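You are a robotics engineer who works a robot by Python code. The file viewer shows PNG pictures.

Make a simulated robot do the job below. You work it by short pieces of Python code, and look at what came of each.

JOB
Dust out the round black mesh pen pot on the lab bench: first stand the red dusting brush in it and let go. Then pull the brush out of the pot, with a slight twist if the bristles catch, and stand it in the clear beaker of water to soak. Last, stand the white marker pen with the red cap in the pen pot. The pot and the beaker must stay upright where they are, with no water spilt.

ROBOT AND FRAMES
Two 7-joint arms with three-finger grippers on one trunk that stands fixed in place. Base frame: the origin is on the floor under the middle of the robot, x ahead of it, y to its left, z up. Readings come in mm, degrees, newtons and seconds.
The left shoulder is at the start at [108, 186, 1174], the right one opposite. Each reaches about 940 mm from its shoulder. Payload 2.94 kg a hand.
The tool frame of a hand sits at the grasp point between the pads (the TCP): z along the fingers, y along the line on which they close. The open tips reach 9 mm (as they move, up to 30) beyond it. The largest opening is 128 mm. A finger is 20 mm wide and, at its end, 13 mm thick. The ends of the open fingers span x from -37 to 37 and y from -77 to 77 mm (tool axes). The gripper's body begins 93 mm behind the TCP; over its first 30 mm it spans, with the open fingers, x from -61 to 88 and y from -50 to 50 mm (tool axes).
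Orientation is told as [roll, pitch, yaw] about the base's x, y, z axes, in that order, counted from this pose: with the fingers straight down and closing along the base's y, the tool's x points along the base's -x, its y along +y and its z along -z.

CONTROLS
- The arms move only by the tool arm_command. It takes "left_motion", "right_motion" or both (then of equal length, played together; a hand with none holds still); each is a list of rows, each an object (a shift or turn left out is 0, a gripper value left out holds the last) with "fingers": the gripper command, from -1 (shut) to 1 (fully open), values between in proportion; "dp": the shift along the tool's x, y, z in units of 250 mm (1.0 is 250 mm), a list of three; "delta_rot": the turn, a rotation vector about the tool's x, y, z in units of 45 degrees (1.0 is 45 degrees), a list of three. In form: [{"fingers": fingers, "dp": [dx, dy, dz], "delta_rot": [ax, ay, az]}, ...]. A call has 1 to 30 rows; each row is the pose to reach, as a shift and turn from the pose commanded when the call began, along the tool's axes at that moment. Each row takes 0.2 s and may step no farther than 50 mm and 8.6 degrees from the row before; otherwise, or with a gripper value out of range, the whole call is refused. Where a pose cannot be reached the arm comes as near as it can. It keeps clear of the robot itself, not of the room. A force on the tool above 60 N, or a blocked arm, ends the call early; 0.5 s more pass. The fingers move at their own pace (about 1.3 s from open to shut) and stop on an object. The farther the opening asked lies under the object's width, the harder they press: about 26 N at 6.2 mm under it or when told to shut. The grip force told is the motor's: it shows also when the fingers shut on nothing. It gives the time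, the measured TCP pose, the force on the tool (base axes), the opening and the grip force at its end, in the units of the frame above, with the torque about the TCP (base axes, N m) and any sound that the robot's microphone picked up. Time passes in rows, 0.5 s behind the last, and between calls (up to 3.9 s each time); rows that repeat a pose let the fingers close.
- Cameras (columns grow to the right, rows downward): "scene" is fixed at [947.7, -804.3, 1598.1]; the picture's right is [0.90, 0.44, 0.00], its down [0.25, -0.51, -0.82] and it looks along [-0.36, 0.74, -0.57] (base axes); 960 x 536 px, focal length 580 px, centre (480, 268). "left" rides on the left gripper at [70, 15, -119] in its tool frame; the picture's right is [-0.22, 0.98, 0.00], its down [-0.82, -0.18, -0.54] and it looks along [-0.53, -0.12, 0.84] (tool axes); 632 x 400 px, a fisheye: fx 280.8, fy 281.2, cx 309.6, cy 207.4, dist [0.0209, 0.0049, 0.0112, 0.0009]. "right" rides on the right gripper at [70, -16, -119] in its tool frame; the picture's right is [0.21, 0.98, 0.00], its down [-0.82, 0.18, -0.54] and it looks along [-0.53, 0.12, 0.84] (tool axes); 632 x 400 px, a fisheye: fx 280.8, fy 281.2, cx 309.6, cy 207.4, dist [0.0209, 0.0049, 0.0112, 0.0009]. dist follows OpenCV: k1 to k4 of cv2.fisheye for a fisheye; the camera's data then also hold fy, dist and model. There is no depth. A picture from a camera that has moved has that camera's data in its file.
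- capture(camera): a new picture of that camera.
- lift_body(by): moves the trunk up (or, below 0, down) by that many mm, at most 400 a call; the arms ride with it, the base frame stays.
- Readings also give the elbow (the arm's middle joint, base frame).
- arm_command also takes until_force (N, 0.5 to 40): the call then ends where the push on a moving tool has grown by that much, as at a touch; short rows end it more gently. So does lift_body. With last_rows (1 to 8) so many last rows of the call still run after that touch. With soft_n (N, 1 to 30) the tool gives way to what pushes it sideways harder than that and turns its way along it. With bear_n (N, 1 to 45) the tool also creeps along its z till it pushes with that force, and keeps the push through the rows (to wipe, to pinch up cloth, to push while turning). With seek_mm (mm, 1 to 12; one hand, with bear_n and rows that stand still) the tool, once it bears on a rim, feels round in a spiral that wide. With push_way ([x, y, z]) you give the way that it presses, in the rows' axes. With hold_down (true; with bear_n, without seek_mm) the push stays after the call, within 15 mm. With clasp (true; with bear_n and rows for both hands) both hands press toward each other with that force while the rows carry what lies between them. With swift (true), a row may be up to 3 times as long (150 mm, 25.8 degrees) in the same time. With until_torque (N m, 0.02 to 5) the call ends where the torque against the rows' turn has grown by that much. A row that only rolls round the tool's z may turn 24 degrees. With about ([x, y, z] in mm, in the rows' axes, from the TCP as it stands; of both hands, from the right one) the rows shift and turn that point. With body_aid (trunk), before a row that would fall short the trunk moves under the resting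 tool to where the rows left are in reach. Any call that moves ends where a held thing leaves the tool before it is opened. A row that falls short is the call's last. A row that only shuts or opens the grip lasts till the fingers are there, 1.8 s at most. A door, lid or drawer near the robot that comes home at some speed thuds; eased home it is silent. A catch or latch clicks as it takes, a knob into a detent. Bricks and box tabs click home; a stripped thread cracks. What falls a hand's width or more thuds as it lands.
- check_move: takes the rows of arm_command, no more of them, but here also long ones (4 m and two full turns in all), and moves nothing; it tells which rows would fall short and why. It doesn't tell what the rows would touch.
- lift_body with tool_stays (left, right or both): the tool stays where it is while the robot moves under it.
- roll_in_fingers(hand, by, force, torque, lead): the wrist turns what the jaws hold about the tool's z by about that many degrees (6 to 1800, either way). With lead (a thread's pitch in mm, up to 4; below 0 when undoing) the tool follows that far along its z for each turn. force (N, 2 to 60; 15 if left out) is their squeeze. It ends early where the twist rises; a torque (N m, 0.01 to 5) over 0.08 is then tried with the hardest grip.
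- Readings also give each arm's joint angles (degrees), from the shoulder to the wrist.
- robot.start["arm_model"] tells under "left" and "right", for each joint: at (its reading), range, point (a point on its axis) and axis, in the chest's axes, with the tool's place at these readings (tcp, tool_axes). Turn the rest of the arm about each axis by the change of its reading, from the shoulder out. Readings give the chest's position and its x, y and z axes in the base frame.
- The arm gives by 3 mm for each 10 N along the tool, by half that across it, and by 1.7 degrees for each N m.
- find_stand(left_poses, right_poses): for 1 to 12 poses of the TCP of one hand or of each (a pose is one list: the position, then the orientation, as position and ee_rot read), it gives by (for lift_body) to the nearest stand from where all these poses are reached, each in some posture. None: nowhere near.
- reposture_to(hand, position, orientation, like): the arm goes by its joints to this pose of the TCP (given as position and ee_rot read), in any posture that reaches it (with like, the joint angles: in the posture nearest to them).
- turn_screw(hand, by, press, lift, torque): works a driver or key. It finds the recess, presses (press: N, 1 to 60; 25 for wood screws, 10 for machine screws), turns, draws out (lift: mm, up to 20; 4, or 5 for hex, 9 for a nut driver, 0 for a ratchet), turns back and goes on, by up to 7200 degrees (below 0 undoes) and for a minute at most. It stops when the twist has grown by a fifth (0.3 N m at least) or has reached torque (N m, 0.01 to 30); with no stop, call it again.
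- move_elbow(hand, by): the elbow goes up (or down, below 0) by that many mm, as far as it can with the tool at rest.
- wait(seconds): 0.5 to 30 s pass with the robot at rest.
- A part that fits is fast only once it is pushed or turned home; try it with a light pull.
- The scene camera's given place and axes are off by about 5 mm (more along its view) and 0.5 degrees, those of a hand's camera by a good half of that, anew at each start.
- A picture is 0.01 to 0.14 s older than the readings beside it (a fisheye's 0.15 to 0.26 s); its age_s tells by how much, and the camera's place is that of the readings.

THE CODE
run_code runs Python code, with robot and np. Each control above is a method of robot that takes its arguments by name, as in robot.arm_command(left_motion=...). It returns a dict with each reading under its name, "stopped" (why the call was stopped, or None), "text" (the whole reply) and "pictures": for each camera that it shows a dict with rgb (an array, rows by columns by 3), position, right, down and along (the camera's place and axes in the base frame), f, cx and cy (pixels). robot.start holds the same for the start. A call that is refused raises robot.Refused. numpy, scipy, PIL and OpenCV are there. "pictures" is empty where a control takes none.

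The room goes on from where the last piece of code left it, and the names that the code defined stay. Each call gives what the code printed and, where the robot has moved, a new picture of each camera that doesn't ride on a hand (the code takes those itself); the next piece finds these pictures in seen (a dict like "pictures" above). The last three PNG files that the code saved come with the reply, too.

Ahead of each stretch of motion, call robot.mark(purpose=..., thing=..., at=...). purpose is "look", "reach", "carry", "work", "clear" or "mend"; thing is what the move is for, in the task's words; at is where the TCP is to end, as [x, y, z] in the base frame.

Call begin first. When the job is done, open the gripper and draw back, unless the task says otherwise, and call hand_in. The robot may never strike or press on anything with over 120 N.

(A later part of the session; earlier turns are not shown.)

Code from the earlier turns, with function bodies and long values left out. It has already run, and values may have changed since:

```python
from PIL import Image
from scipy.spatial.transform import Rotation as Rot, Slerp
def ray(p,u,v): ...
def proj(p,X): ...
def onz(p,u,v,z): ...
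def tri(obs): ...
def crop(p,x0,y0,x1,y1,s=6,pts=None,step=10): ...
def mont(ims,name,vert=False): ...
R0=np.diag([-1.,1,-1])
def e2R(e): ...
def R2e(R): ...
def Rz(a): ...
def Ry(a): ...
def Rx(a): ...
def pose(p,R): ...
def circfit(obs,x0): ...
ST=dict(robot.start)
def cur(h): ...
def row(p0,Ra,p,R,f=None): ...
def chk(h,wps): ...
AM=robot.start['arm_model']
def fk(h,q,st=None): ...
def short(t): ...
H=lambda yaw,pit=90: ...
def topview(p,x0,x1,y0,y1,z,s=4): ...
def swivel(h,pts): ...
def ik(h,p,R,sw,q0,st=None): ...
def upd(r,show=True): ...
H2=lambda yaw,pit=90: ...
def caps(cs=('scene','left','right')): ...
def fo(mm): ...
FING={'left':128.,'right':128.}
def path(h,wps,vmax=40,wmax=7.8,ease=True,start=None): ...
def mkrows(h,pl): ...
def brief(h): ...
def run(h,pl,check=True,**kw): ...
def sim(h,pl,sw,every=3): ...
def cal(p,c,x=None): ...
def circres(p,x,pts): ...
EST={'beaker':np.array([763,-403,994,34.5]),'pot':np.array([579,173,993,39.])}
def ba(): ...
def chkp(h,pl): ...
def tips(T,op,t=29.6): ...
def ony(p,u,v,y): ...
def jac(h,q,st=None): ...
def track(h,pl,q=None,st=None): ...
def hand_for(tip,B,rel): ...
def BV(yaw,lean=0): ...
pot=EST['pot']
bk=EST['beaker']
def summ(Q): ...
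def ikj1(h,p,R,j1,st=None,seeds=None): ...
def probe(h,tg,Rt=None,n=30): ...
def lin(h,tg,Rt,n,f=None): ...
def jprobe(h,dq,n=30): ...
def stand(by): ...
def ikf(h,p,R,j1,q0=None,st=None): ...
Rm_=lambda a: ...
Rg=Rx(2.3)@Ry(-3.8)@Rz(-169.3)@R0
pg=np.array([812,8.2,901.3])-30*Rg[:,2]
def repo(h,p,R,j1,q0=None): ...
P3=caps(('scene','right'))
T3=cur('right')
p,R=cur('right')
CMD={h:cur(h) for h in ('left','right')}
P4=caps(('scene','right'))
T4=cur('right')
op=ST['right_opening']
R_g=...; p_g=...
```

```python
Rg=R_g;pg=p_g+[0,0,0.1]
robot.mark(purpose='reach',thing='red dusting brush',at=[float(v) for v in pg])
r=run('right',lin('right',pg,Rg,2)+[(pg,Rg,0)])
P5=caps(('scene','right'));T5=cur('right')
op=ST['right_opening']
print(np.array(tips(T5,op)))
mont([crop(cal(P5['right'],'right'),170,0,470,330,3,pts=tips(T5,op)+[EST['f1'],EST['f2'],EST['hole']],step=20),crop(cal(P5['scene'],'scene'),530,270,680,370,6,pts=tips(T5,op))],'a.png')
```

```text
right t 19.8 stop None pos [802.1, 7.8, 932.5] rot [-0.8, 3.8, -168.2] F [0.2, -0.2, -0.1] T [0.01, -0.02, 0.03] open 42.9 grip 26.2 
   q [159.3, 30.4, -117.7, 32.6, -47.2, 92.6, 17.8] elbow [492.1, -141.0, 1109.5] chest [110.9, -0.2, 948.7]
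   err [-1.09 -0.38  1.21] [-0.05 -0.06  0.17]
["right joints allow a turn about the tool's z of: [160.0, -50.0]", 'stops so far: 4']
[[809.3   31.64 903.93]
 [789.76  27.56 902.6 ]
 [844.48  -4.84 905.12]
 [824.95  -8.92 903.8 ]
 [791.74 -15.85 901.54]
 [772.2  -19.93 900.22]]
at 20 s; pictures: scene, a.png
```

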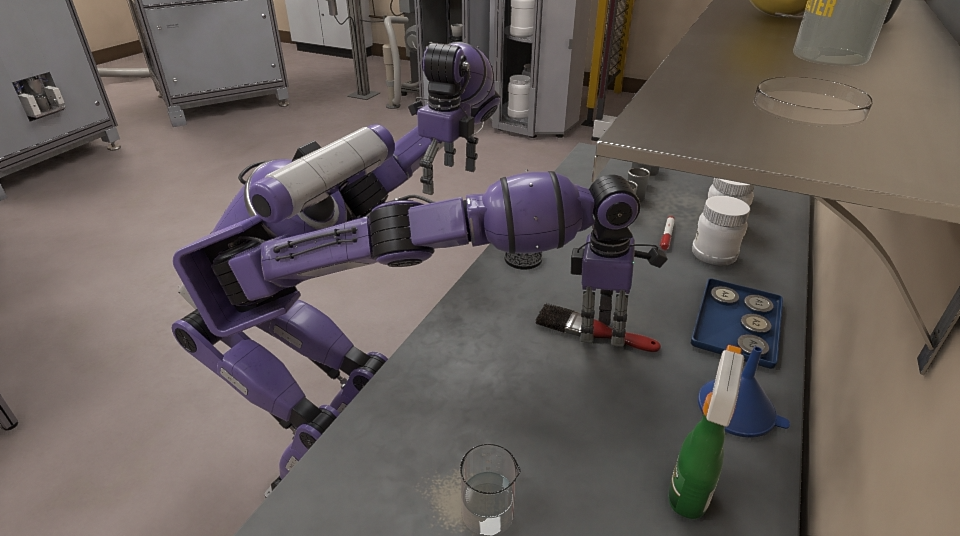

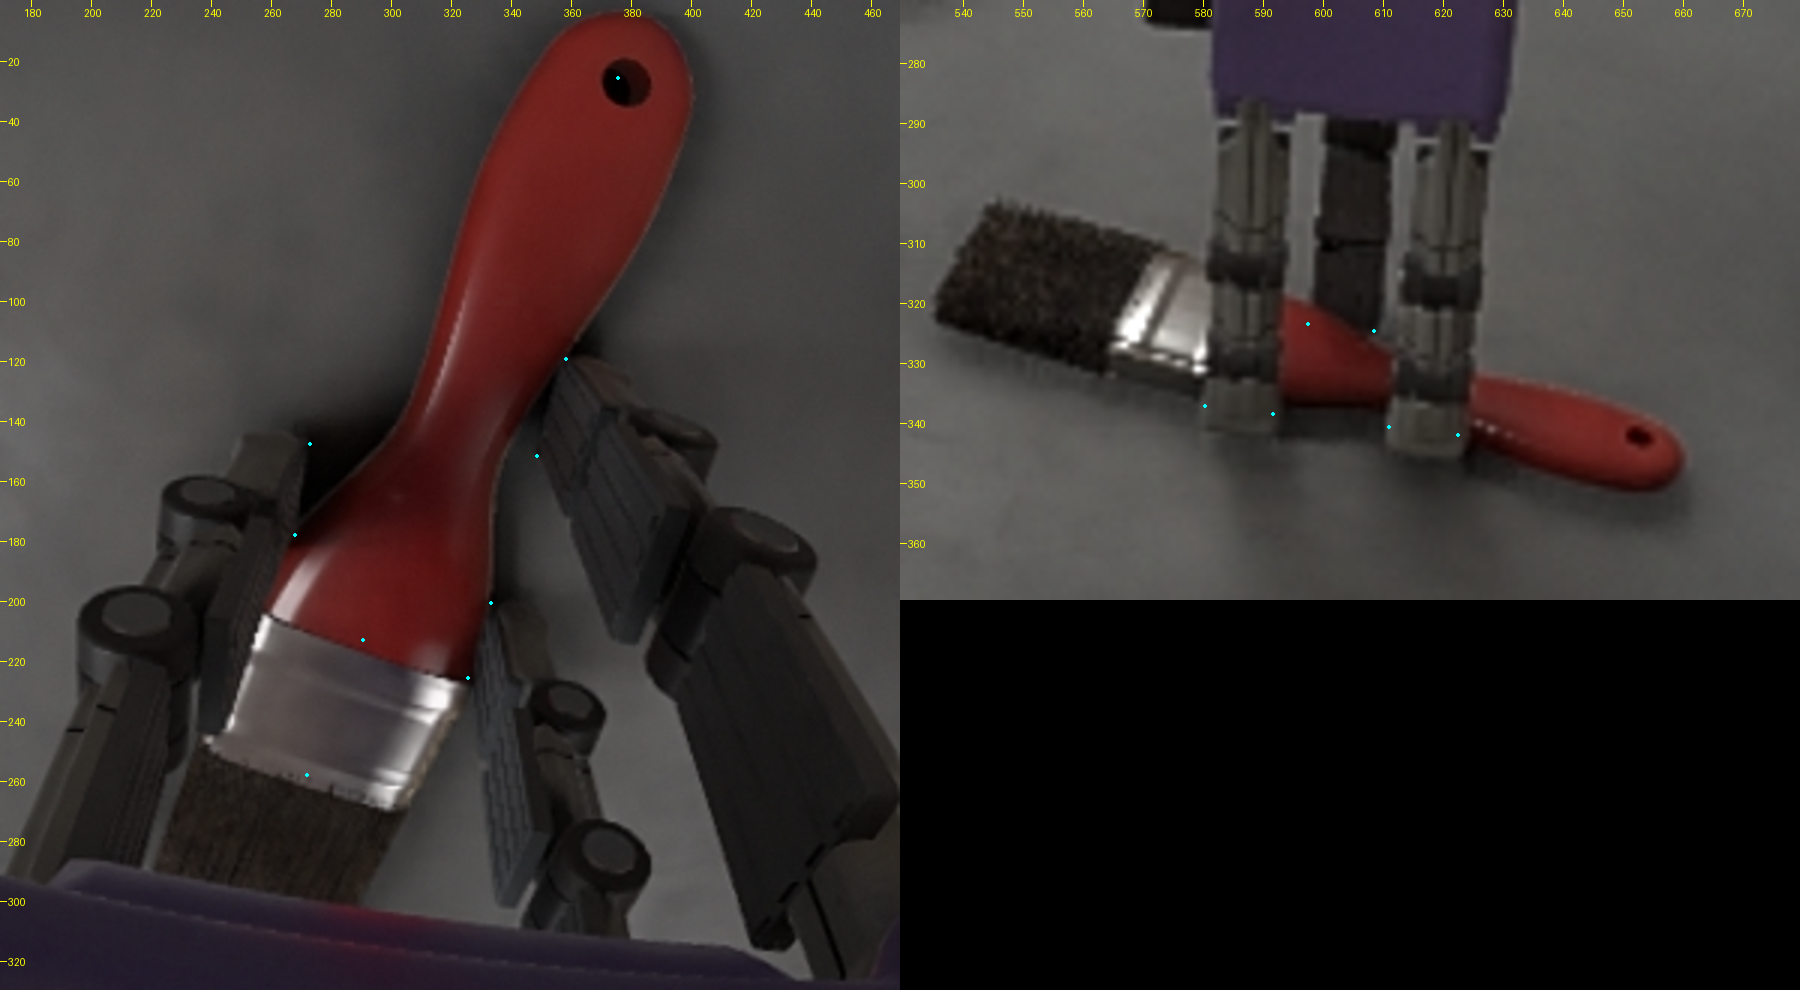

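```python
tip0=np.array([682,5.3,905.3]);B0=Rz(1.0)
rel=(B0.T@(T5[0]-tip0),B0.T@T5[1])
def brush_of(p,R,rel): B=R@rel[1].T; return p-B@rel[0],B
def dd(Q,m0=0): 
    j=Q[:,0];return (np.maximum(np.maximum.accumulate(j),m0)-j).max()
pg,Rg=CMD['right']
res=[]
for yaw in [20,30,40,50]:
  for l1,l2 in [(10,10),(20,10),(28,10),(20,5)]:
    for dy in [-15,0,15]:
        u=Rz(yaw)@[1,0,0]
        a=hand_for(np.array([pot[0],pot[1],1012]),BV(yaw+dy,l1),rel);b=hand_for([pot[0],pot[1],909],BV(yaw,l2),rel)
        pl=path('right',[(pg+[-15,0,50],Ry(-3)@Rg),a]);Q=track('right',pl)
        Q2=track('right',path('right',[b],start=a,vmax=20),Q[-1,:7])
        print(yaw,dy,l1,l2,'dd %.1f %.1f'%(dd(Q),dd(np.r_[Q,Q2])),Q[-1].round(0),Q2[-1].round(0))
```

```text
20 -15 10 10 dd 0.0 10.5 [ 170.   37.  -80.  115. -133.  104.   90.    0.] [ 160.   44.  -86.  131. -148.   93.   95.    0.]
20 0 10 10 dd 0.0 7.4 [ 170.   48.  -82.  123. -135.   86.   87.    0.] [ 163.   44.  -89.  131. -147.   92.   98.    0.]
20 15 10 10 dd 1.4 5.4 [ 169.   58.  -84.  126. -137.   64.   83.    0.] [ 165.   44.  -91.  131. -146.   90.  100.    0.]
20 -15 20 10 dd 0.0 9.8 [ 170.   38.  -78.  108. -123.   99.   84.    0.] [ 160.   44.  -86.  131. -148.   93.   96.    0.]
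20 0 20 10 dd 0.0 7.3 [ 170.   47.  -80.  114. -123.   81.   79.    0.] [ 163.   44.  -89.  131. -147.   92.   98.    0.]
20 15 20 10 dd 0.1 4.9 [ 170.   56.  -83.  117. -121.   61.   71.    0.] [ 165.   44.  -91.  131. -146.   90.  100.    0.]
20 -15 28 10 dd 0.0 9.0 [ 170.   38.  -78.  101. -116.   95.   79.    0.] [ 161.   44.  -87.  131. -147.   92.   97.    0.]
20 0 28 10 dd 0.0 6.7 [ 170.   46.  -79.  107. -114.   79.   72.    0.] [ 163.   44.  -89.  131. -146.   91.   99.    0.]
20 15 28 10 dd 0.0 4.6 [ 170.   53.  -82.  109. -109.   62.   61.    0.] [ 165.   44.  -92.  131. -146.   90.  100.    0.]
20 -15 20 5 dd 0.0 9.4 [ 170.   38.  -78.  108. -123.   99.   84.    0.] [ 161.   43.  -89.  134. -154.   97.   99.    0.]
20 0 20 5 dd 0.0 7.5 [ 170.   47.  -80.  114. -123.   81.   79.    0.] [ 162.   43.  -91.  134. -153.   96.  101.    0.]
20 15 20 5 dd 0.1 6.0 [ 170.   56.  -83.  117. -121.   61.   71.    0.] [ 164.   42.  -93.  134. -152.   95.  103.    0.]
30 -15 10 10 dd 0.0 12.2 [ 170.   44.  -81.  121. -134.   92.   88.    0.] [ 158.   51.  -86.  134. -152.   80.   92.    0.]
30 0 10 10 dd 0.2 9.0 [ 170.   55.  -84.  126. -136.   71.   85.    0.] [ 161.   51.  -90.  134. -151.   78.   95.    0.]
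30 15 10 10 dd 5.0 10.6 [ 165.   64.  -83.  126. -137.   50.   77.    0.] [ 159.   51.  -88.  134. -152.   79.   94.    0.]
30 -15 20 10 dd 0.0 12.7 [ 170.   44.  -79.  113. -123.   87.   81.    0.] [ 157.   51.  -86.  134. -152.   80.   92.    0.]
30 0 20 10 dd 0.0 10.3 [ 170.   53.  -82.  117. -122.   68.   74.    0.] [ 160.   51.  -88.  134. -152.   79.   94.    0.]
30 15 20 10 dd 1.1 9.8 [ 169.   60.  -84.  117. -117.   48.   63.    0.] [ 160.   51.  -89.  134. -152.   79.   94.    0.]
30 -15 28 10 dd 0.0 12.7 [ 170.   43.  -79.  105. -115.   85.   75.    0.] [ 157.   51.  -86.  134. -152.   80.   92.    0.]
30 0 28 10 dd 0.0 10.6 [ 170.   51.  -81.  109. -111.   68.   65.    0.] [ 159.   51.  -88.  134. -152.   79.   94.    0.]
30 15 28 10 dd 0.0 9.2 [ 170.   56.  -84.  109. -103.   50.   51.    0.] [ 161.   51.  -89.  134. -151.   78.   95.    0.]
30 -15 20 5 dd 0.0 13.3 [ 170.   44.  -79.  113. -123.   87.   81.    0.] [ 157.   51.  -88.  137. -159.   84.   96.    0.]
30 0 20 5 dd 0.0 11.6 [ 170.   53.  -82.  117. -122.   68.   74.    0.] [ 158.   51.  -90.  137. -159.   83.   97.    0.]
30 15 20 5 dd 1.1 12.2 [ 169.   60.  -84.  117. -117.   48.   63.    0.] [ 158.   51.  -89.  137. -159.   83.   97.    0.]
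40 -15 10 10 dd 0.0 14.3 [ 170.   51.  -83.  125. -135.   79.   86.    0.] [ 156.   58.  -87.  135. -155.   64.   89.    0.]
40 0 10 10 dd 3.1 14.0 [ 167.   61.  -83.  127. -137.   57.   80.    0.] [ 156.   58.  -87.  135. -155.   64.   90.    0.]
40 15 10 10 dd 8.6 17.9 [ 161.   68.  -82.  124. -133.   35.   68.    0.] [ 152.   58.  -83.  135. -155.   65.   86.    0.]
40 -15 20 10 dd 0.0 16.5 [ 170.   50.  -81.  116. -122.   75.   77.    0.] [ 154.   58.  -84.  135. -155.   65.   88.    0.]
40 0 20 10 dd 0.6 15.2 [ 169.   58.  -83.  117. -119.   55.   68.    0.] [ 155.   58.  -86.  135. -155.   64.   89.    0.]
40 15 20 10 dd 1.8 16.6 [ 168.   63.  -86.  115. -108.   35.   50.    0.] [ 153.   58.  -84.  135. -155.   65.   87.    0.]
40 -15 28 10 dd 0.0 17.4 [ 170.   48.  -80.  108. -113.   74.   69.    0.] [ 153.   58.  -83.  135. -155.   65.   87.    0.]
40 0 28 10 dd 0.0 15.9 [ 170.   55.  -83.  109. -106.   56.   57.    0.] [ 154.   58.  -85.  135. -155.   65.   88.    0.]
40 15 28 10 dd 0.2 15.2 [170.  59. -87. 107. -92.  40.  36.   0.] [ 155.   58.  -86.  135. -155.   64.   89.    0.]
40 -15 20 5 dd 0.0 18.4 [ 170.   50.  -81.  116. -122.   75.   77.    0.] [ 152.   59.  -85.  138. -164.   68.   91.    0.]
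40 0 20 5 dd 0.6 18.1 [ 169.   58.  -83.  117. -119.   55.   68.    0.] [ 152.   59.  -86.  138. -164.   68.   92.    0.]
40 15 20 5 dd 1.8 20.6 [ 168.   63.  -86.  115. -108.   35.   50.    0.] [ 149.   58.  -83.  138. -163.   69.   89.    0.]
50 -15 10 10 dd 1.4 17.9 [ 169.   58.  -84.  126. -137.   64.   83.    0.] [ 152.   64.  -86.  134. -157.   47.   85.    0.]
50 0 10 10 dd 6.9 20.6 [ 163.   66.  -82.  125. -135.   42.   73.    0.] [ 149.   64.  -82.  134. -156.   48.   82.    0.]
50 15 10 10 dd 10.3 27.6 [ 160.   70.  -83.  120. -119.   20.   51.    0.] [ 142.   63.  -74.  133. -153.   51.   76.    0.]
50 -15 20 10 dd 0.1 20.7 [ 170.   56.  -83.  117. -121.   61.   71.    0.] [ 149.   64.  -82.  134. -156.   48.   82.    0.]
50 0 20 10 dd 1.6 21.8 [ 168.   62.  -85.  116. -114.   41.   57.    0.] [ 148.   64.  -81.  134. -155.   49.   81.    0.]
50 15 20 10 dd 3.5 24.9 [166.  65. -88. 112. -89.  25.  26.   0.] [ 145.   64.  -78.  133. -154.   50.   78.    0.]
50 -15 28 10 dd 0.0 22.7 [ 170.   53.  -82.  109. -109.   62.   61.    0.] [ 147.   64.  -80.  134. -155.   49.   80.    0.]
50 0 28 10 dd 0.1 22.3 [170.  58. -85. 108. -98.  45.  44.   0.] [ 148.   64.  -81.  134. -155.   49.   81.    0.]
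50 15 28 10 dd 3.2 22.9 [167.  60. -85. 104. -76.  35.  15.   0.] [ 147.   64.  -80.  134. -155.   49.   80.    0.]
50 -15 20 5 dd 0.1 28.6 [ 170.   56.  -83.  117. -121.   61.   71.    0.] [ 141.   65.  -77.  137. -164.   52.   83.    0.]
50 0 20 5 dd 1.6 28.6 [ 168.   62.  -85.  116. -114.   41.   57.    0.] [ 141.   65.  -77.  137. -164.   52.   83.    0.]
50 15 20 5 dd 3.5 31.0 [166.  65. -88. 112. -89.  25.  26.   0.] [ 139.   64.  -74.  137. -163.   52.   81.    0.]
at 20 s; pictures: none, as the robot has not moved
```

```python
a=hand_for(np.array([pot[0],pot[1],1020]),BV(30,12),rel)
pl=path('right',[(pg+[-12,0,50],Ry(-3)@Rg),a],vmax=30,wmax=7)
Q=track('right',pl)
for (p,R,_),q in zip(pl,Q): print(p.round(0),'tip',brush_of(p,R,rel)[0].round(0),q.round(0))
print(chkp('right',pl))
```

```text
[801.   8. 941.] tip [682.   6. 913.] [ 160.   30. -118.   32.  -47.   93.   18.    0.]
[797.   8. 961.] tip [678.   6. 930.] [ 162.   31. -118.   33.  -47.   93.   18.    0.]
[790.   8. 985.] tip [672.   6. 949.] [ 165.   34. -118.   39.  -48.   91.   20.    0.]
[ 780.   10. 1004.] tip [667.   4. 956.] [ 170.   40. -117.   52.  -51.   83.   24.    0.]
[ 769.   14. 1023.] tip [662.   6. 964.] [ 170.   46. -108.   63.  -61.   80.   30.    0.]
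[ 757.   20. 1042.] tip [657.  11. 971.] [ 170.   51. -102.   71.  -69.   77.   35.    0.]
[ 743.   29. 1059.] tip [651.  18. 978.] [170.  54. -97.  79. -75.  75.  39.   0.]
[ 728.   40. 1076.] tip [645.  28. 986.] [170.  57. -94.  86. -81.  72.  44.   0.]
[ 711.   53. 1091.] tip [639.  41. 992.] [170.  59. -91.  93. -87.  70.  48.   0.]
[ 693.   68. 1105.] tip [632.  57. 999.] [170.  60. -88.  99. -93.  68.  53.   0.]
[ 673.   85. 1117.] tip [ 624.   75. 1005.] [ 170.   61.  -86.  105. -100.   67.   58.    0.]
[ 652.  104. 1127.] tip [ 615.   96. 1010.] [ 170.   61.  -84.  110. -107.   66.   64.    0.]
[ 629.  125. 1135.] tip [ 605.  119. 1015.] [ 170.   60.  -83.  115. -115.   66.   70.    0.]
[ 605.  148. 1141.] tip [ 593.  145. 1018.] [ 170.   58.  -83.  119. -124.   68.   76.    0.]
[ 587.  164. 1143.] tip [ 585.  163. 1019.] [ 170.   56.  -82.  122. -129.   69.   80.    0.]
[ 579.  172. 1143.] tip [ 580.  173. 1020.] [ 170.   55.  -82.  123. -132.   70.   82.    0.]
every row is in reach
at 20 s; pictures: scene
```

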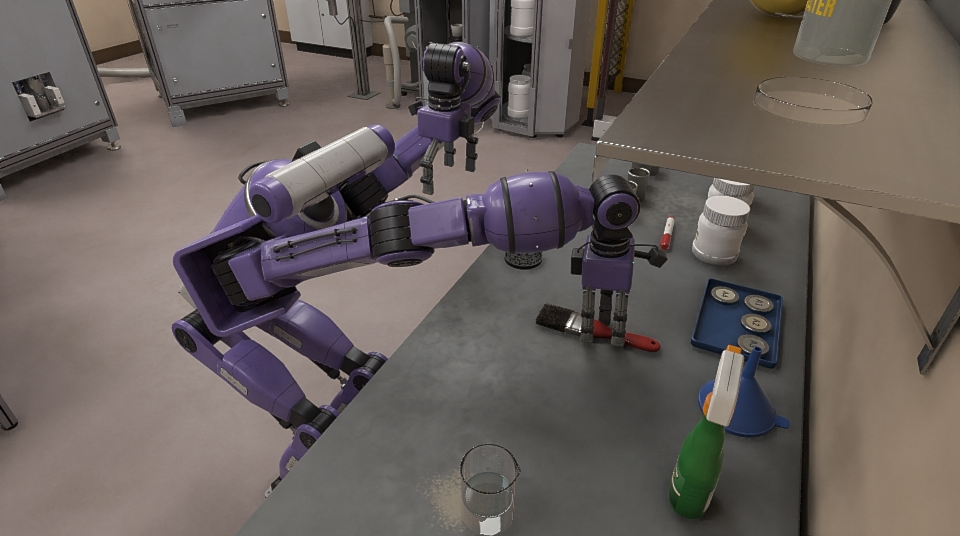

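```python
robot.mark(purpose='carry',thing='red dusting brush',at=[float(v) for v in hand_for([pot[0],pot[1],909],BV(30,10),rel)[0]])
r=run('right',pl[:7])
P6=caps(('scene','right'));T6=cur('right')
def brushpts(tip,B): return [tip+B@np.array(q,float) for q in [(0,26,7),(0,-26,7),(0,26,-7),(0,-26,-7),(58.5,0,6.5),(96,0,6.5),(211.3,0,6.5),(226,0,0)]]
bp=brushpts(*brush_of(*T6,rel))
mont([crop(cal(P6['right'],'right'),170,0,470,330,3,pts=bp,step=20),crop(cal(P6['scene'],'scene'),490,170,680,340,5,pts=bp)],'a.png')
```

```text
right t 21.7 stop None pos [743.2, 29.4, 1058.4] rot [-0.1, 32.7, -159.5] F [0.8, -0.4, -0.4] T [-0.03, 0.03, 0.01] open 42.9 grip 25.7 
   q [169.4, 54.4, -96.7, 79.3, -75.5, 75.0, 39.5] elbow [433.2, -280.6, 1180.0] chest [112.2, 0.1, 948.9]
   err [-0.1   0.31 -1.03] [ 0.15 -0.02  0.14]
["right joints allow a turn about the tool's z of: [130.0, -70.0]", 'stops so far: 4']
at 22 s; pictures: scene, a.png
```

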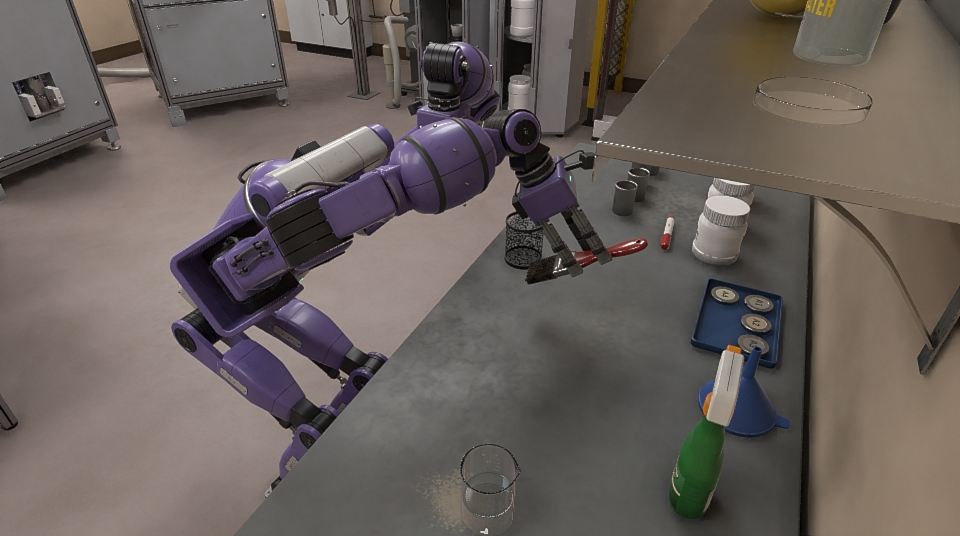

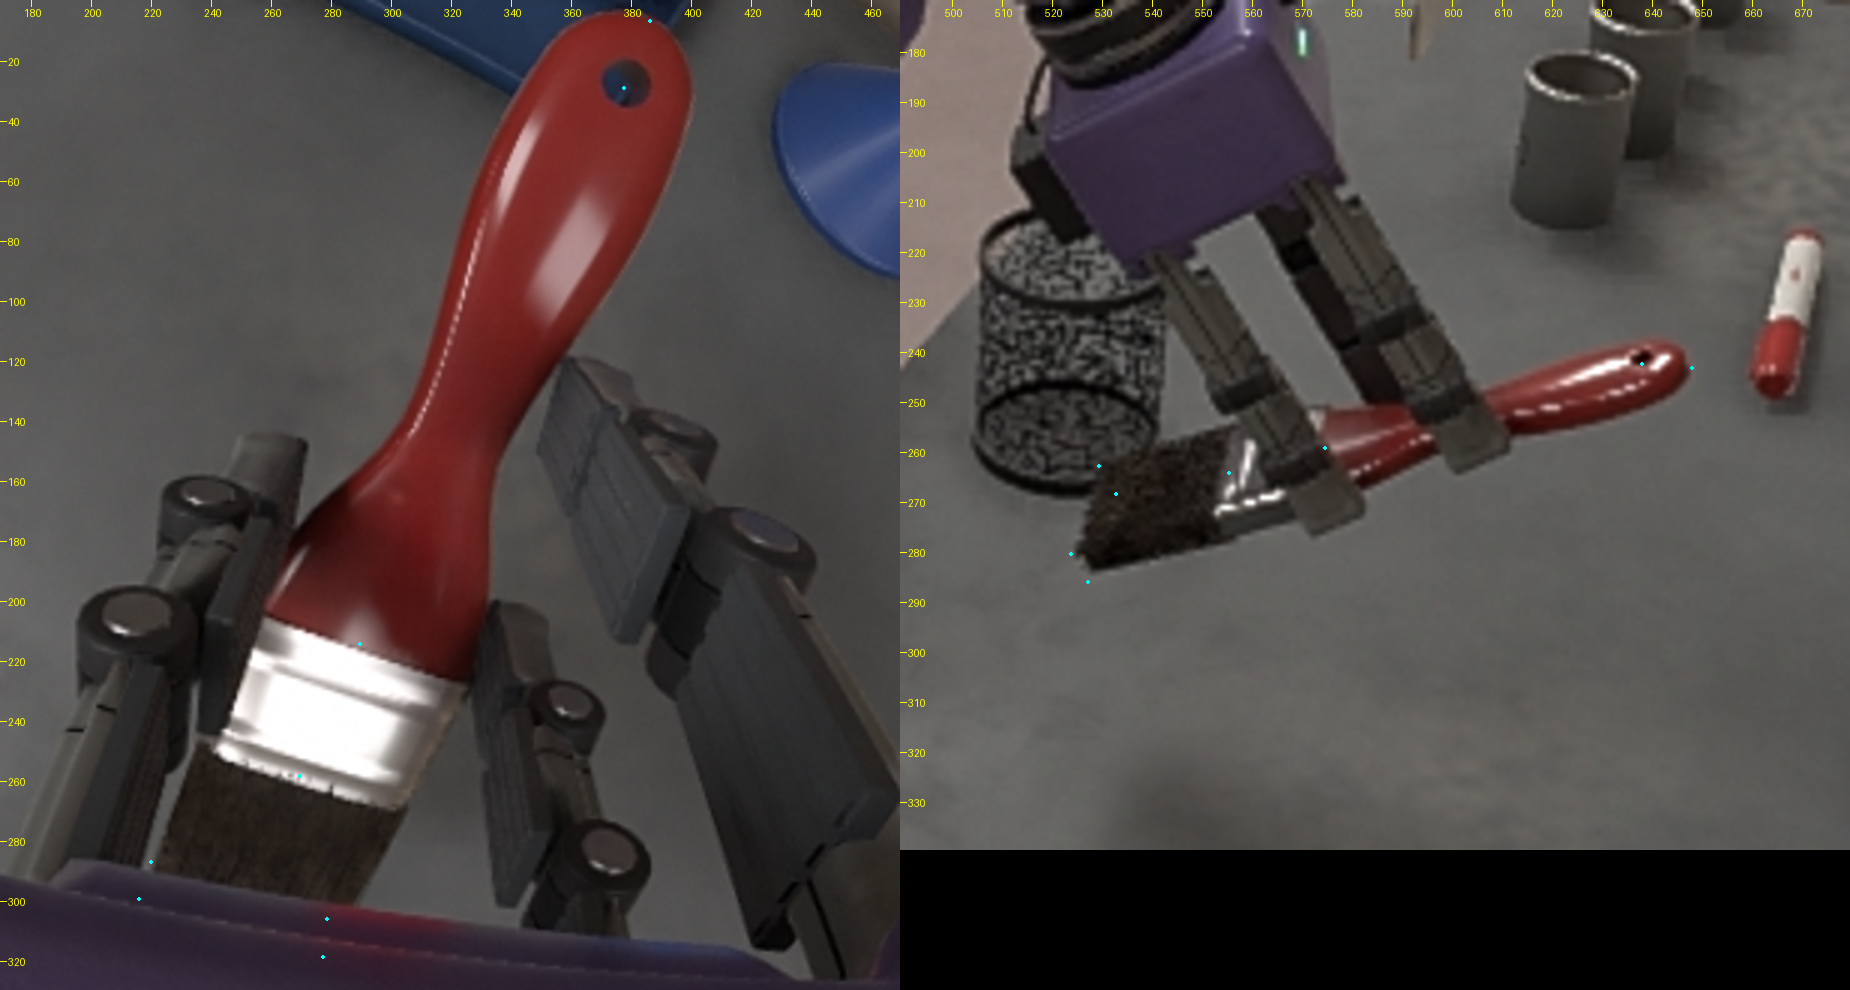

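```python
def turnq(h,q,ang):
    t,Rr,_=jac(h,np.array(q,float))
    n=int(abs(ang)/10)+1
    Q=track(h,[(t,Rr@Rz(np.sign(ang)*10*(i+1)),None) for i in range(n)],q)
    print(q,ang,'\n    ok',Q[-2].round(2),'\n    no',Q[-1].round(2))
turnq('right',[150.5,34.5,-91.1,38.6,-72.8,97.1,27.1],-80)
turnq('right',[150.3,34.6,-91.1,38.9,-73.0,96.8,27.2],-50)
turnq('right',[150.1,34.8,-91.0,39.4,-73.0,96.6,27.5],-40)
turnq('right',[157.3,34.3,-109.1,40.1,-57.1,91.0,25.4],-10)
turnq('right',[157.2,29.7,-118.0,31.0,-47.4,91.7,18.4],-20)
turnq('right',[159.3,30.4,-117.7,32.6,-47.2,92.6,17.8],-50)
turnq('right',ST['right_joint angles'],-70)
```

```text
[150.5, 34.5, -91.1, 38.6, -72.8, 97.1, 27.1] -80 
    ok [149.36  34.49 -87.41  38.6  -76.05  98.3  -52.56   0.02] 
    no [149.24  34.48 -87.01  38.6  -76.41  98.43 -62.53   0.02]
[150.3, 34.6, -91.1, 38.9, -73.0, 96.8, 27.2] -50 
    ok [149.56  34.6  -88.72  38.91 -75.09  97.57 -22.57   0.02] 
    no [149.43  34.6  -88.28  38.91 -75.48  97.72 -32.54   0.02]
[150.1, 34.8, -91.0, 39.4, -73.0, 96.6, 27.5] -40 
    ok [149.49  34.81 -89.06  39.41 -74.71  97.24 -12.31   0.02] 
    no [149.35  34.8  -88.6   39.41 -75.11  97.39 -22.27   0.02]
[157.3, 34.3, -109.1, 40.1, -57.1, 91.0, 25.4] -10 
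    ok [ 157.02   34.4  -108.16   40.12  -57.94   91.28   15.58    0.01] 
    no [ 156.73   34.49 -107.24   40.12  -58.76   91.55    5.75    0.01]
[157.2, 29.7, -118.0, 31.0, -47.4, 91.7, 18.4] -20 
    ok [ 156.79   29.93 -116.14   31.03  -49.14   92.08   -1.25    0.02] 
    no [ 156.59   30.03 -115.23   31.04  -49.99   92.27  -11.08    0.02]
[159.3, 30.4, -117.7, 32.6, -47.2, 92.6, 17.8] -50 
    ok [ 158.17   30.96 -112.92   32.65  -51.62   93.65  -31.28    0.02] 
    no [ 157.95   31.06 -112.01   32.66  -52.45   93.86  -41.12    0.02]
[169.4, 54.4, -96.7, 79.3, -75.5, 75.0, 39.5] -70 
    ok [166.79  54.58 -92.28  79.31 -78.21  77.34 -29.94   0.01] 
    no [166.46  54.59 -91.72  79.31 -78.55  77.63 -39.88   0.01]
at 22 s; pictures: none, as the robot has not moved
```

```python
a_now=np.degrees(np.arcsin(ST['chest axes'][2][0]));print(a_now,ST['trunk travel left (down, up)'])
def stand(d):  # d: mm lower than now
    c=ST['chest position'];a=np.degrees(np.arcsin(ST['chest axes'][2][0]))
    return {'chest position':[c[0]+0.22*d,c[1],c[2]-0.96*d],'chest axes':Ry(a+0.05*d).T}
def rel_at(s,delta,depth=12,roll=3):
    Rr=Ry(delta)@Rz(-180+roll)@R0
    return (np.array([s,0,0.])-Rr[:,2]*depth,Rr)
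for d in [0,80]:
  st=stand(d)
  for delta in [0,20]:
    r2=rel_at(172,delta)
    g=hand_for([pot[0],pot[1],902],BV(30,13),r2);up=hand_for([pot[0],pot[1],1025],BV(30,5),r2)
    qg,e=ikf('right',*g,169.5,[170,55,-90,125,-135,70,85],st)
    Q1=track('right',path('right',[up],start=g,vmax=20),qg,st)
    print('d',d,'delta',delta,qg.round(0),round(e,1),'lift dd %.1f'%dd(Q1))
    for Y in [-45,-30,-15,0,15,30]:
        ob=hand_for([bk[0],bk[1],1012],BV(Y,3),r2);ib=hand_for([bk[0],bk[1],902],BV(Y,6),r2)
        Q2=track('right',path('right',[ob],start=up),Q1[-1,:7],st)
        q3,e=ikf('right',*ob,169.5,Q2[-1,:7],st)
        Q3=track('right',path('right',[ib],start=ob,vmax=20),q3,st)
        print('   ',Y,'carry dd %.1f'%dd(Q2),Q2[-1].round(0),'down dd %.1f'%dd(Q3,169.5),Q3[-1].round(0))
```

```text
42.28353971841447 [-153.0, 394.0]
d 0 delta 0 [ 170.   51.  -91.  123. -136.   68.   96.] 0.0 lift dd 0.0
    -45 carry dd 6.8 [ 163.   86.  -95.  100. -152.   94.   74.    0.] down dd 8.0 [ 161.   88. -107.  107. -152.   92.   88.    0.]
    -30 carry dd 8.5 [ 161.   95.  -91.  105. -148.   78.   69.    0.] down dd 8.0 [ 161.   98. -105.  112. -153.   75.   82.    0.]
    -15 carry dd 11.0 [ 159.  103.  -87.  106. -139.   59.   60.    0.] down dd 8.0 [ 161.  106. -104.  113. -150.   55.   74.    0.]
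    0 carry dd 12.7 [ 157.  109.  -85.  102. -122.   40.   42.    0.] down dd 7.3 [ 162.  112. -105.  109. -138.   33.   58.    0.]
    15 carry dd 13.6 [156. 110. -86.  94. -83.  29.   4.   0.] down dd 6.9 [ 163.  114. -107.  101.  -91.   18.   10.    0.]
    30 carry dd 16.0 [154. 108. -86.  81. -39.  36. -40.   0.] down dd 6.5 [ 163.  112. -110.   89.  -26.   27.  -55.    0.]
d 0 delta 20 [ 170.   49.  -84.  109. -105.   69.   73.] 0.0 lift dd 0.0
    -45 carry dd 5.1 [ 165.   81.  -88.   85. -133.   98.   63.    0.] down dd 8.0 [ 162.   86.  -97.   95. -131.   93.   75.    0.]
    -30 carry dd 7.7 [ 162.   89.  -82.   91. -127.   87.   53.    0.] down dd 7.8 [ 162.   94.  -95.  100. -127.   80.   65.    0.]
    -15 carry dd 11.3 [ 159.   95.  -76.   92. -117.   75.   40.    0.] down dd 7.7 [ 162.  101.  -95.  101. -119.   66.   51.    0.]
    0 carry dd 15.2 [ 154.   99.  -71.   88. -101.   66.   22.    0.] down dd 7.5 [ 162.  105.  -95.   98. -103.   53.   30.    0.]
    15 carry dd 19.5 [150. 100. -67.  80. -82.  62.  -1.   0.] down dd 7.4 [162. 106. -96.  90. -80.  47.   1.   0.]
    30 carry dd 23.5 [146.  97. -62.  66. -64.  68. -25.   0.] down dd 7.9 [162. 104. -99.  79. -53.  51. -30.   0.]
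d 80 delta 0 [ 170.   51.  -75.  117. -127.   76.   81.] 0.0 lift dd 0.0
    -45 carry dd 6.2 [ 164.   83.  -78.   93. -154.   97.   59.    0.] down dd 8.3 [ 161.   89.  -89.  104. -152.   96.   73.    0.]
    -30 carry dd 10.6 [ 159.   91.  -70.   98. -146.   83.   54.    0.] down dd 8.0 [ 161.   98.  -87.  109. -147.   79.   68.    0.]
    -15 carry dd 15.3 [ 154.   98.  -64.   99. -133.   67.   45.    0.] down dd 7.9 [ 162.  106.  -87.  110. -138.   60.   60.    0.]
    0 carry dd 19.8 [ 150.  104.  -59.   95. -113.   52.   30.    0.] down dd 7.5 [ 162.  111.  -88.  106. -121.   42.   42.    0.]
    15 carry dd 24.1 [145. 105. -56.  86. -85.  44.   2.   0.] down dd 7.2 [162. 113. -89.  98. -86.  31.   6.   0.]
    30 carry dd 29.2 [140. 102. -50.  73. -57.  51. -26.   0.] down dd 7.8 [162. 111. -91.  85. -43.  37. -37.   0.]
d 80 delta 20 [ 170.   46.  -67.  101. -103.   83.   63.] 0.0 lift dd 0.0
    -45 carry dd 4.3 [ 166.   75.  -69.   75. -143.  105.   48.    0.] down dd 10.1 [ 159.   84.  -76.   89. -135.  103.   62.    0.]
    -30 carry dd 8.7 [ 161.   81.  -60.   80. -134.   98.   40.    0.] down dd 9.6 [ 160.   91.  -75.   94. -127.   90.   53.    0.]
    -15 carry dd 13.7 [ 156.   86.  -51.   81. -123.   90.   28.    0.] down dd 9.4 [ 160.   97.  -75.   95. -116.   77.   41.    0.]
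    0 carry dd 18.5 [ 151.   88.  -43.   77. -110.   84.   14.    0.] down dd 9.5 [ 160.  102.  -75.   91. -101.   67.   23.    0.]
    15 carry dd 22.0 [148.  88. -37.  68. -98.  83.  -4.   0.] down dd 10.1 [159. 103. -76.  84. -82.  62.   1.   0.]
    30 carry dd 24.2 [150.  83. -32.  53. -89.  89. -23.   0.] down dd 12.3 [157. 101. -74.  72. -63.  66. -23.   0.]
at 22 s; pictures: none, as the robot has not moved
```

```python
for tg in [(560,420,1080),(620,420,1080),(620,420,1110),(680,400,1110),(560,420,1110),(500,420,1080)]:
    for a_ in [12,20]:
        pl=path('left',[(tg,Rm_(a_),40)]);Q=track('left',pl)
        print(tg,a_,len(pl),'dd %.1f'%dd(Q,169.4),Q[-1].round(0),Q[:,7].max().round(1))
```

```text
(560, 420, 1080) 12 15 dd 0.0 [ 170.  102.  -88.   90.  102. -115.  119.   34.] 40.2
(560, 420, 1080) 20 15 dd 0.0 [ 170.  105.  -81.   95.  100. -115.  120.    0.] 19.7
(620, 420, 1080) 12 15 dd 0.0 [ 170.   94.  -89.   77.  100. -115.  113.    4.] 27.1
(620, 420, 1080) 20 15 dd 2.0 [ 168.   99.  -84.   85.   97. -110.  116.    0.] 13.0
(620, 420, 1110) 12 15 dd 0.0 [ 170.   91.  -89.   73.   99. -115.  112.   29.] 41.3
(620, 420, 1110) 20 15 dd 0.2 [ 170.   95.  -83.   80.   96. -114.  114.    0.] 22.3
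(680, 400, 1110) 12 15 dd 0.1 [ 170.   81.  -91.   58.   98. -115.  107.    0.] 27.0
(680, 400, 1110) 20 15 dd 1.4 [ 169.   87.  -86.   69.   95. -109.  111.    0.] 13.5
(560, 420, 1110) 12 15 dd 0.0 [ 170.  100.  -88.   87.  102. -115.  118.   58.] 59.5
(560, 420, 1110) 20 15 dd 0.0 [ 170.  103.  -81.   92.   99. -115.  119.   24.] 33.2
(500, 420, 1080) 12 15 dd 0.0 [ 170.  109.  -86.  102.  105. -115.  124.   64.] 64.0
(500, 420, 1080) 20 15 dd 0.0 [ 170.  113.  -80.  105.  103. -115.  124.   31.] 33.9
at 22 s; pictures: none, as the robot has not moved
```

```python
def jpath(h,p,R,j1,n,f=None,qseed=None):
    q0=np.array(ST[h+'_joint angles']);p0,Ra=CMD[h];f0=jac(h,q0)
    dR=f0[1].T@Ra
    q1,e=ikf(h,np.array(p)-p0+f0[0],R@dR.T,j1,qseed)
    w=np.ones(n);w[[0,-1]]=1/3;w[[1,-2]]=2/3;s=np.cumsum(w)/w.sum();pl=[]
    for si in s:
        t,Rr,_=jac(h,q0+(q1-q0)*si);pl.append((p0+t-f0[0],Rr@dR,None if f is None else FING[h]+(f-FING[h])*si))
    return pl,q1,e
def steps(h,pl):
    ps=[CMD[h]]+[(a,b) for a,b,_ in pl]
    return max(np.linalg.norm(ps[i+1][0]-ps[i][0]) for i in range(len(pl))),max(np.degrees(Rot.from_matrix(ps[i][1].T@ps[i+1][1]).magnitude()) for i in range(len(pl)))
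for tg in [(620,420,1080),(650,410,1090),(680,400,1100)]:
    for a_ in [14,20]:
        pl,q1,e=jpath('left',tg,Rm_(a_),169.2,15,40);Q=track('left',pl)
        print(tg,a_,'dd %.1f'%dd(Q,169.4),Q[-1].round(0),Q[:,7].max().round(1),np.round(steps('left',pl),1),[tuple(int(v) for v in x[0]) for x in pl[2::3]],short(chkp('left',pl)))
```

```text
(620, 420, 1080) 14 dd 2.5 [ 167.   95.  -85.   79.   99. -115.  114.    0.] 0.1 [30.1  7.6] [(432, 194, 1064), (499, 230, 1080), (558, 287, 1087), (602, 362, 1085), (619, 420, 1079)] every row is in reach
(620, 420, 1080) 20 dd 3.9 [ 166.   99.  -81.   85.   97. -111.  116.    0.] 0.1 [30.7  7.5] [(431, 193, 1061), (497, 228, 1076), (555, 285, 1084), (600, 361, 1084), (619, 420, 1079)] every row is in reach
(650, 410, 1090) 14 dd 3.0 [ 167.   90.  -85.   72.   97. -114.  112.    0.] 0.1 [31.   7.7] [(436, 190, 1067), (511, 221, 1085), (578, 276, 1095), (628, 351, 1094), (650, 409, 1089)] every row is in reach
(650, 410, 1090) 20 dd 3.6 [ 166.   93.  -83.   78.   96. -110.  114.    0.] 0.1 [31.8  7.6] [(435, 189, 1064), (508, 220, 1081), (574, 275, 1091), (626, 350, 1093), (649, 409, 1089)] every row is in reach
(680, 400, 1100) 14 dd 2.7 [ 167.   84.  -87.   63.   96. -113.  109.    0.] 0.0 [31.9  7.8] [(441, 186, 1070), (524, 213, 1092), (599, 265, 1103), (656, 340, 1103), (679, 400, 1100)] every row is in reach
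(680, 400, 1100) 20 dd 3.4 [ 166.   88.  -84.   71.   95. -109.  112.    0.] 0.2 [32.9  7.7] [(439, 185, 1067), (519, 212, 1088), (594, 264, 1099), (653, 339, 1102), (679, 400, 1099)] every row is in reach
at 22 s; pictures: scene
```

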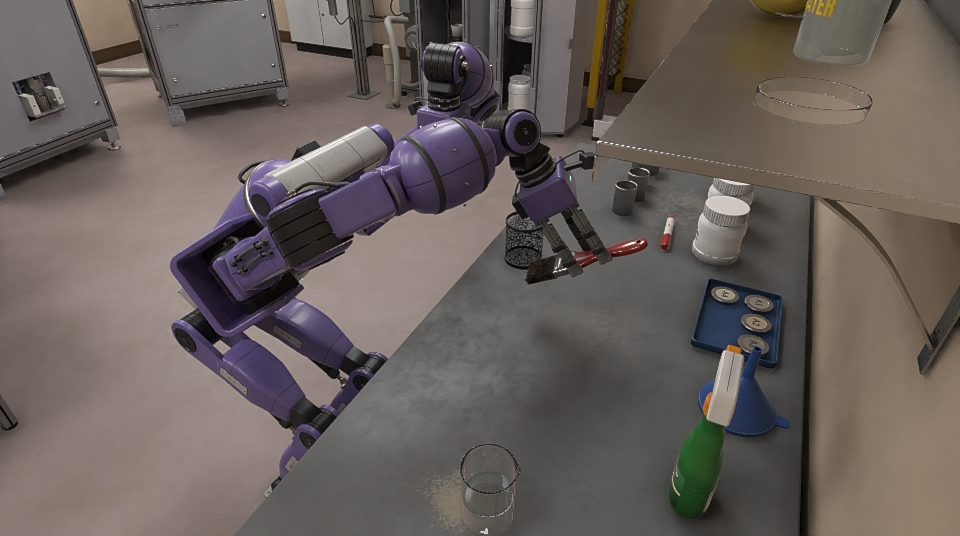

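```python
for h in AM: AM[h]['range'][0][1]=169.5
for tg,a_ in [((630,400,1115),20),((630,400,1115),22),((640,400,1125),22),((650,400,1115),18)]:
    plL,q1,e=jpath('left',tg,Rm_(a_),169.2,15,40);Q=track('left',plL)
    print(tg,a_,round(e,1),'dd %.1f'%dd(Q,169.4),Q[-1].round(0),Q[:,7].max().round(1),np.round(steps('left',plL),1),short(chkp('left',plL)),jac('left',q1,stand(80))[0].round(0),jac('left',q1,stand(115))[0].round(0))
```

```text
(630, 400, 1115) 20 0.0 dd 0.5 [ 169.   93.  -82.   79.   96. -114.  116.    0.] 0.5 [29.1  7.6] every row is in reach [ 658.  401. 1000.] [669. 401. 951.]
(630, 400, 1115) 22 0.0 dd 0.8 [ 169.   94.  -81.   81.   96. -112.  117.    0.] 0.3 [29.4  7.6] every row is in reach [ 658.  401. 1000.] [669. 401. 951.]
(640, 400, 1125) 22 0.0 dd 0.2 [ 169.   92.  -81.   77.   95. -113.  115.    0.] 0.4 [29.9  7.7] every row is in reach [ 669.  401. 1010.] [680. 401. 960.]
(650, 400, 1115) 18 0.0 dd 0.9 [ 169.   89.  -83.   72.   96. -114.  113.    0.] 0.5 [30.1  7.7] every row is in reach [678. 401. 999.] [689. 401. 949.]
at 22 s; pictures: scene
```

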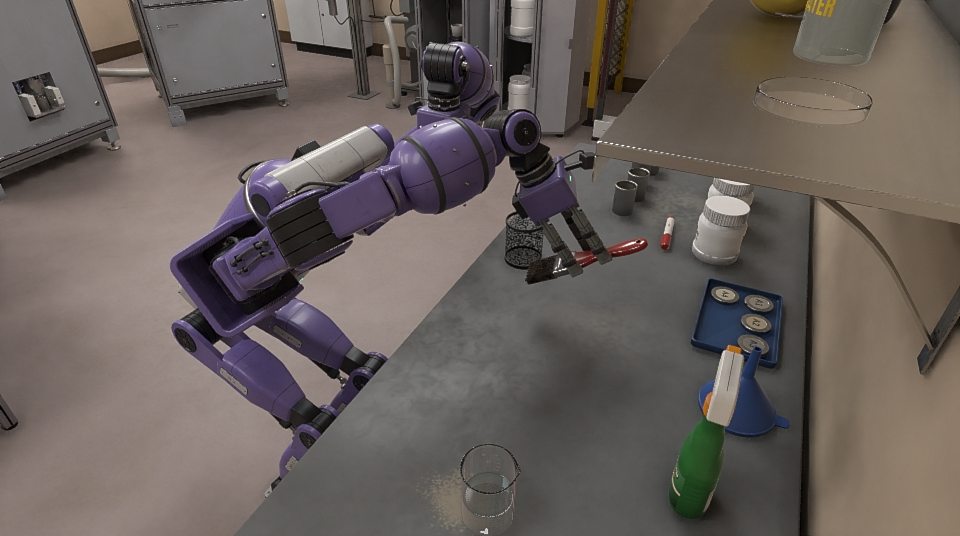

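```python
plL,q1,e=jpath('left',(630,400,1120),Rm_(22),169.2,15,40)
robot.mark(purpose='reach',thing='white marker pen with the red cap',at=[630,400,1120])
r=run('left',plL)
P7=caps(('scene','left'));T7=cur('left')
Image.fromarray(P7['left']['rgb']).resize((1264,800),Image.LANCZOS).save('b.png')
a=hand_for(np.array([pot[0],pot[1],1010]),BV(30,10),rel)
p,R=CMD['right'];sl=Slerp([0,1],Rot.from_matrix([R,a[1]]))
pl=path('right',[((p+a[0])/2+[0,0,22],sl(.5).as_matrix()),a],vmax=30,wmax=7)
Q=track('right',pl)
for (p,R,_),q in zip(pl,Q): 
    t=brush_of(p,R,rel)[0];print(p.round(0),'tip',t.round(0),round(np.linalg.norm(t[:2]-pot[:2])),q.round(1))
print(chkp('right',pl))
```

```text
left t 25.5 stop None pos [629.2, 401.4, 1120.2] rot [-21.8, 0.2, 94.7] F [-0.5, -0.4, 0.3] T [-0.01, 0.01, 0.02] open 39.3 grip 0.1 
   q [163.3, 93.1, -73.0, 79.8, 93.9, -114.7, 116.3] elbow [319.7, 486.0, 1101.2] chest [112.3, -0.0, 948.8]
   err [-0.8  1.4  0.2] [-0.22  0.18 -0.11]
["left joints allow a turn about the tool's z of: [280.0, -50.0]", 'stops so far: 4']
[ 737.   34. 1065.] tip [648.  23. 981.] 165 [169.5  55.2 -95.1  81.9 -77.5  74.8  41.3   0. ]
[ 726.   44. 1076.] tip [642.  32. 987.] 153 [169.5  56.5 -92.5  86.1 -81.2  73.8  44.4   0. ]
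[ 708.   59. 1091.] tip [633.  47. 994.] 136 [169.5  57.9 -89.3  92.1 -86.5  72.2  48.9   0.1]
[ 690.   74. 1104.] tip [ 625.   63. 1000.] 118 [169.5  58.9 -86.8  97.7 -92.1  70.8  53.5   0. ]
[ 671.   89. 1114.] tip [ 617.   79. 1004.] 100 [169.5  59.4 -84.9 103.2 -97.9  69.6  58.3   0. ]
[ 653.  105. 1120.] tip [ 609.   97. 1005.] 81 [ 169.5   59.6  -83.7  108.6 -104.5   68.5   63.7    0.1]
[ 634.  121. 1125.] tip [ 602.  115. 1006.] 62 [ 169.5   59.3  -83.   113.8 -111.9   67.9   69.3    0. ]
[ 614.  137. 1129.] tip [ 595.  133. 1008.] 42 [ 169.5   58.4  -82.6  118.5 -119.7   68.2   74.9    0. ]
[ 595.  153. 1132.] tip [ 588.  153. 1009.] 21 [ 169.4   56.9  -82.7  122.6 -127.9   69.6   80.3    0. ]
[ 582.  165. 1133.] tip [ 583.  166. 1010.] 7 [ 169.2   55.5  -82.9  125.1 -133.5   71.1   83.6    0. ]
[ 575.  170. 1133.] tip [ 580.  173. 1010.] 0 [ 169.1   54.7  -83.   126.2 -136.4   72.    85.1    0. ]
every row is in reach
at 26 s; pictures: scene, b.png
```

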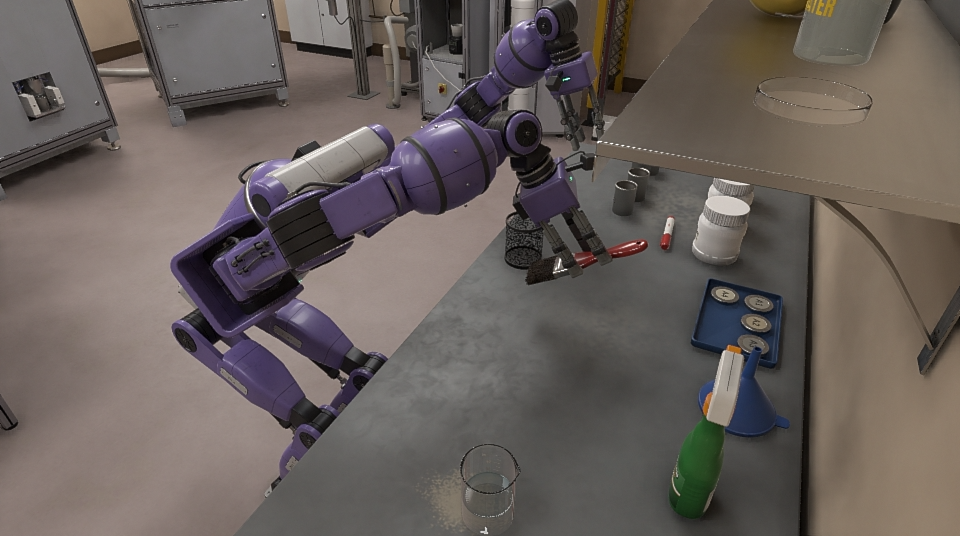

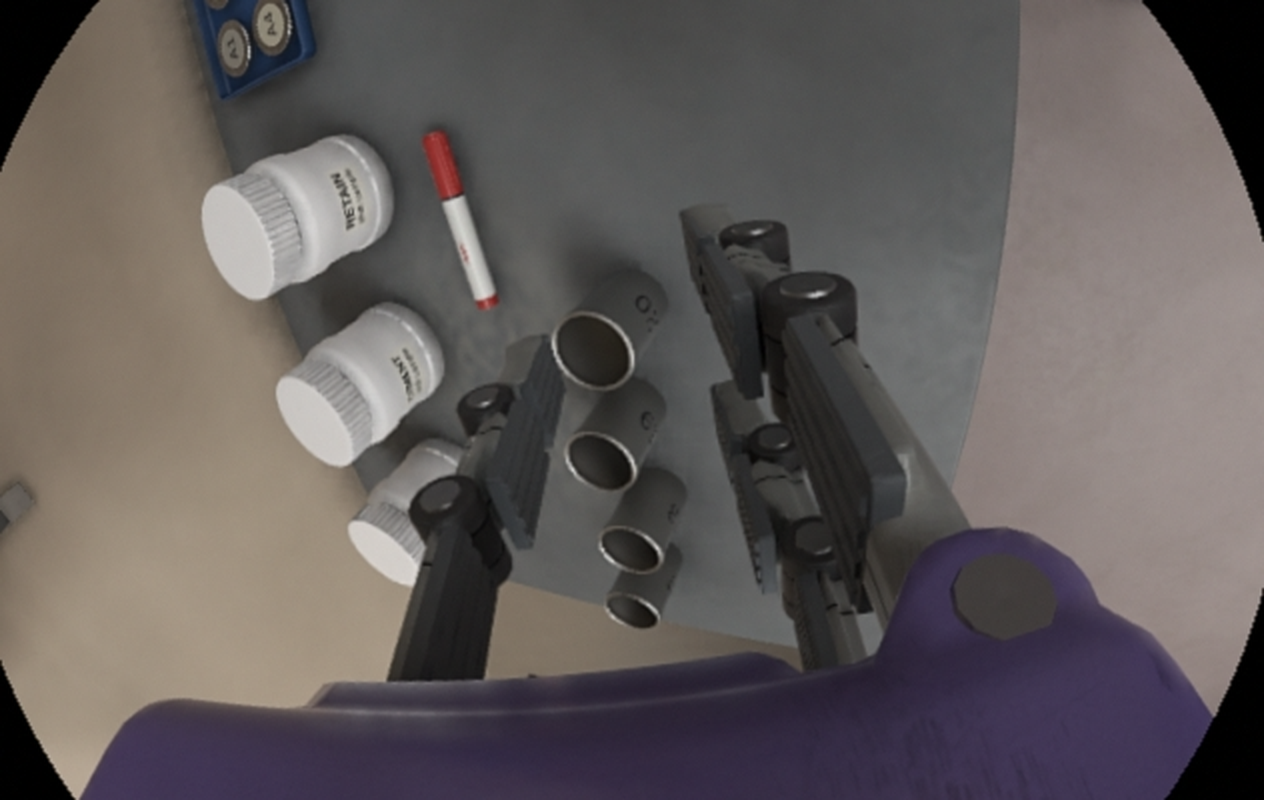

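```python
a=hand_for(np.array([pot[0],pot[1],1013]),BV(30,10),rel)
p,R=CMD['right'];sl=Slerp([0,1],Rot.from_matrix([R,a[1]]))
pl=path('right',[((p+a[0])/2+[0,0,23],sl(.5).as_matrix()),a],vmax=30,wmax=7)
robot.mark(purpose='carry',thing='red dusting brush',at=[float(v) for v in hand_for([pot[0],pot[1],909],BV(30,10),rel)[0]])
r=run('right',pl)
P8=caps(('scene','right'));T8=cur('right')
def circ(c,z=None,n=24): return [np.array([c[0]+c[3]*np.cos(t),c[1]+c[3]*np.sin(t),c[2] if z is None else z]) for t in np.linspace(0,2*np.pi,n,endpoint=False)]
bp=brushpts(*brush_of(*T8,rel))+circ(pot)
print(brush_of(*T8,rel)[0])
mont([crop(cal(P8['right'],'right'),120,0,470,400,3,pts=bp,step=20),crop(cal(P8['scene'],'scene'),470,100,590,280,6,pts=bp)],'a.png')
```

```text
right t 28.1 stop None pos [573.0, 169.1, 1137.2] rot [56.7, 77.9, -91.0] F [-0.6, 0.4, -0.7] T [-0.01, 0.01, 0.01] open 42.9 grip 25.5 
   q [167.3, 54.8, -80.2, 125.8, -135.6, 73.0, 83.3] elbow [434.2, -286.3, 1176.2] chest [112.4, -0.0, 948.5]
   err [-1.86 -0.98  1.18] [0.28 0.4  0.15]
["right joints allow a turn about the tool's z of: [10.0, -250.0]", 'stops so far: 4']
[ 577.47  172.33 1014.16]
at 28 s; pictures: scene, a.png
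```

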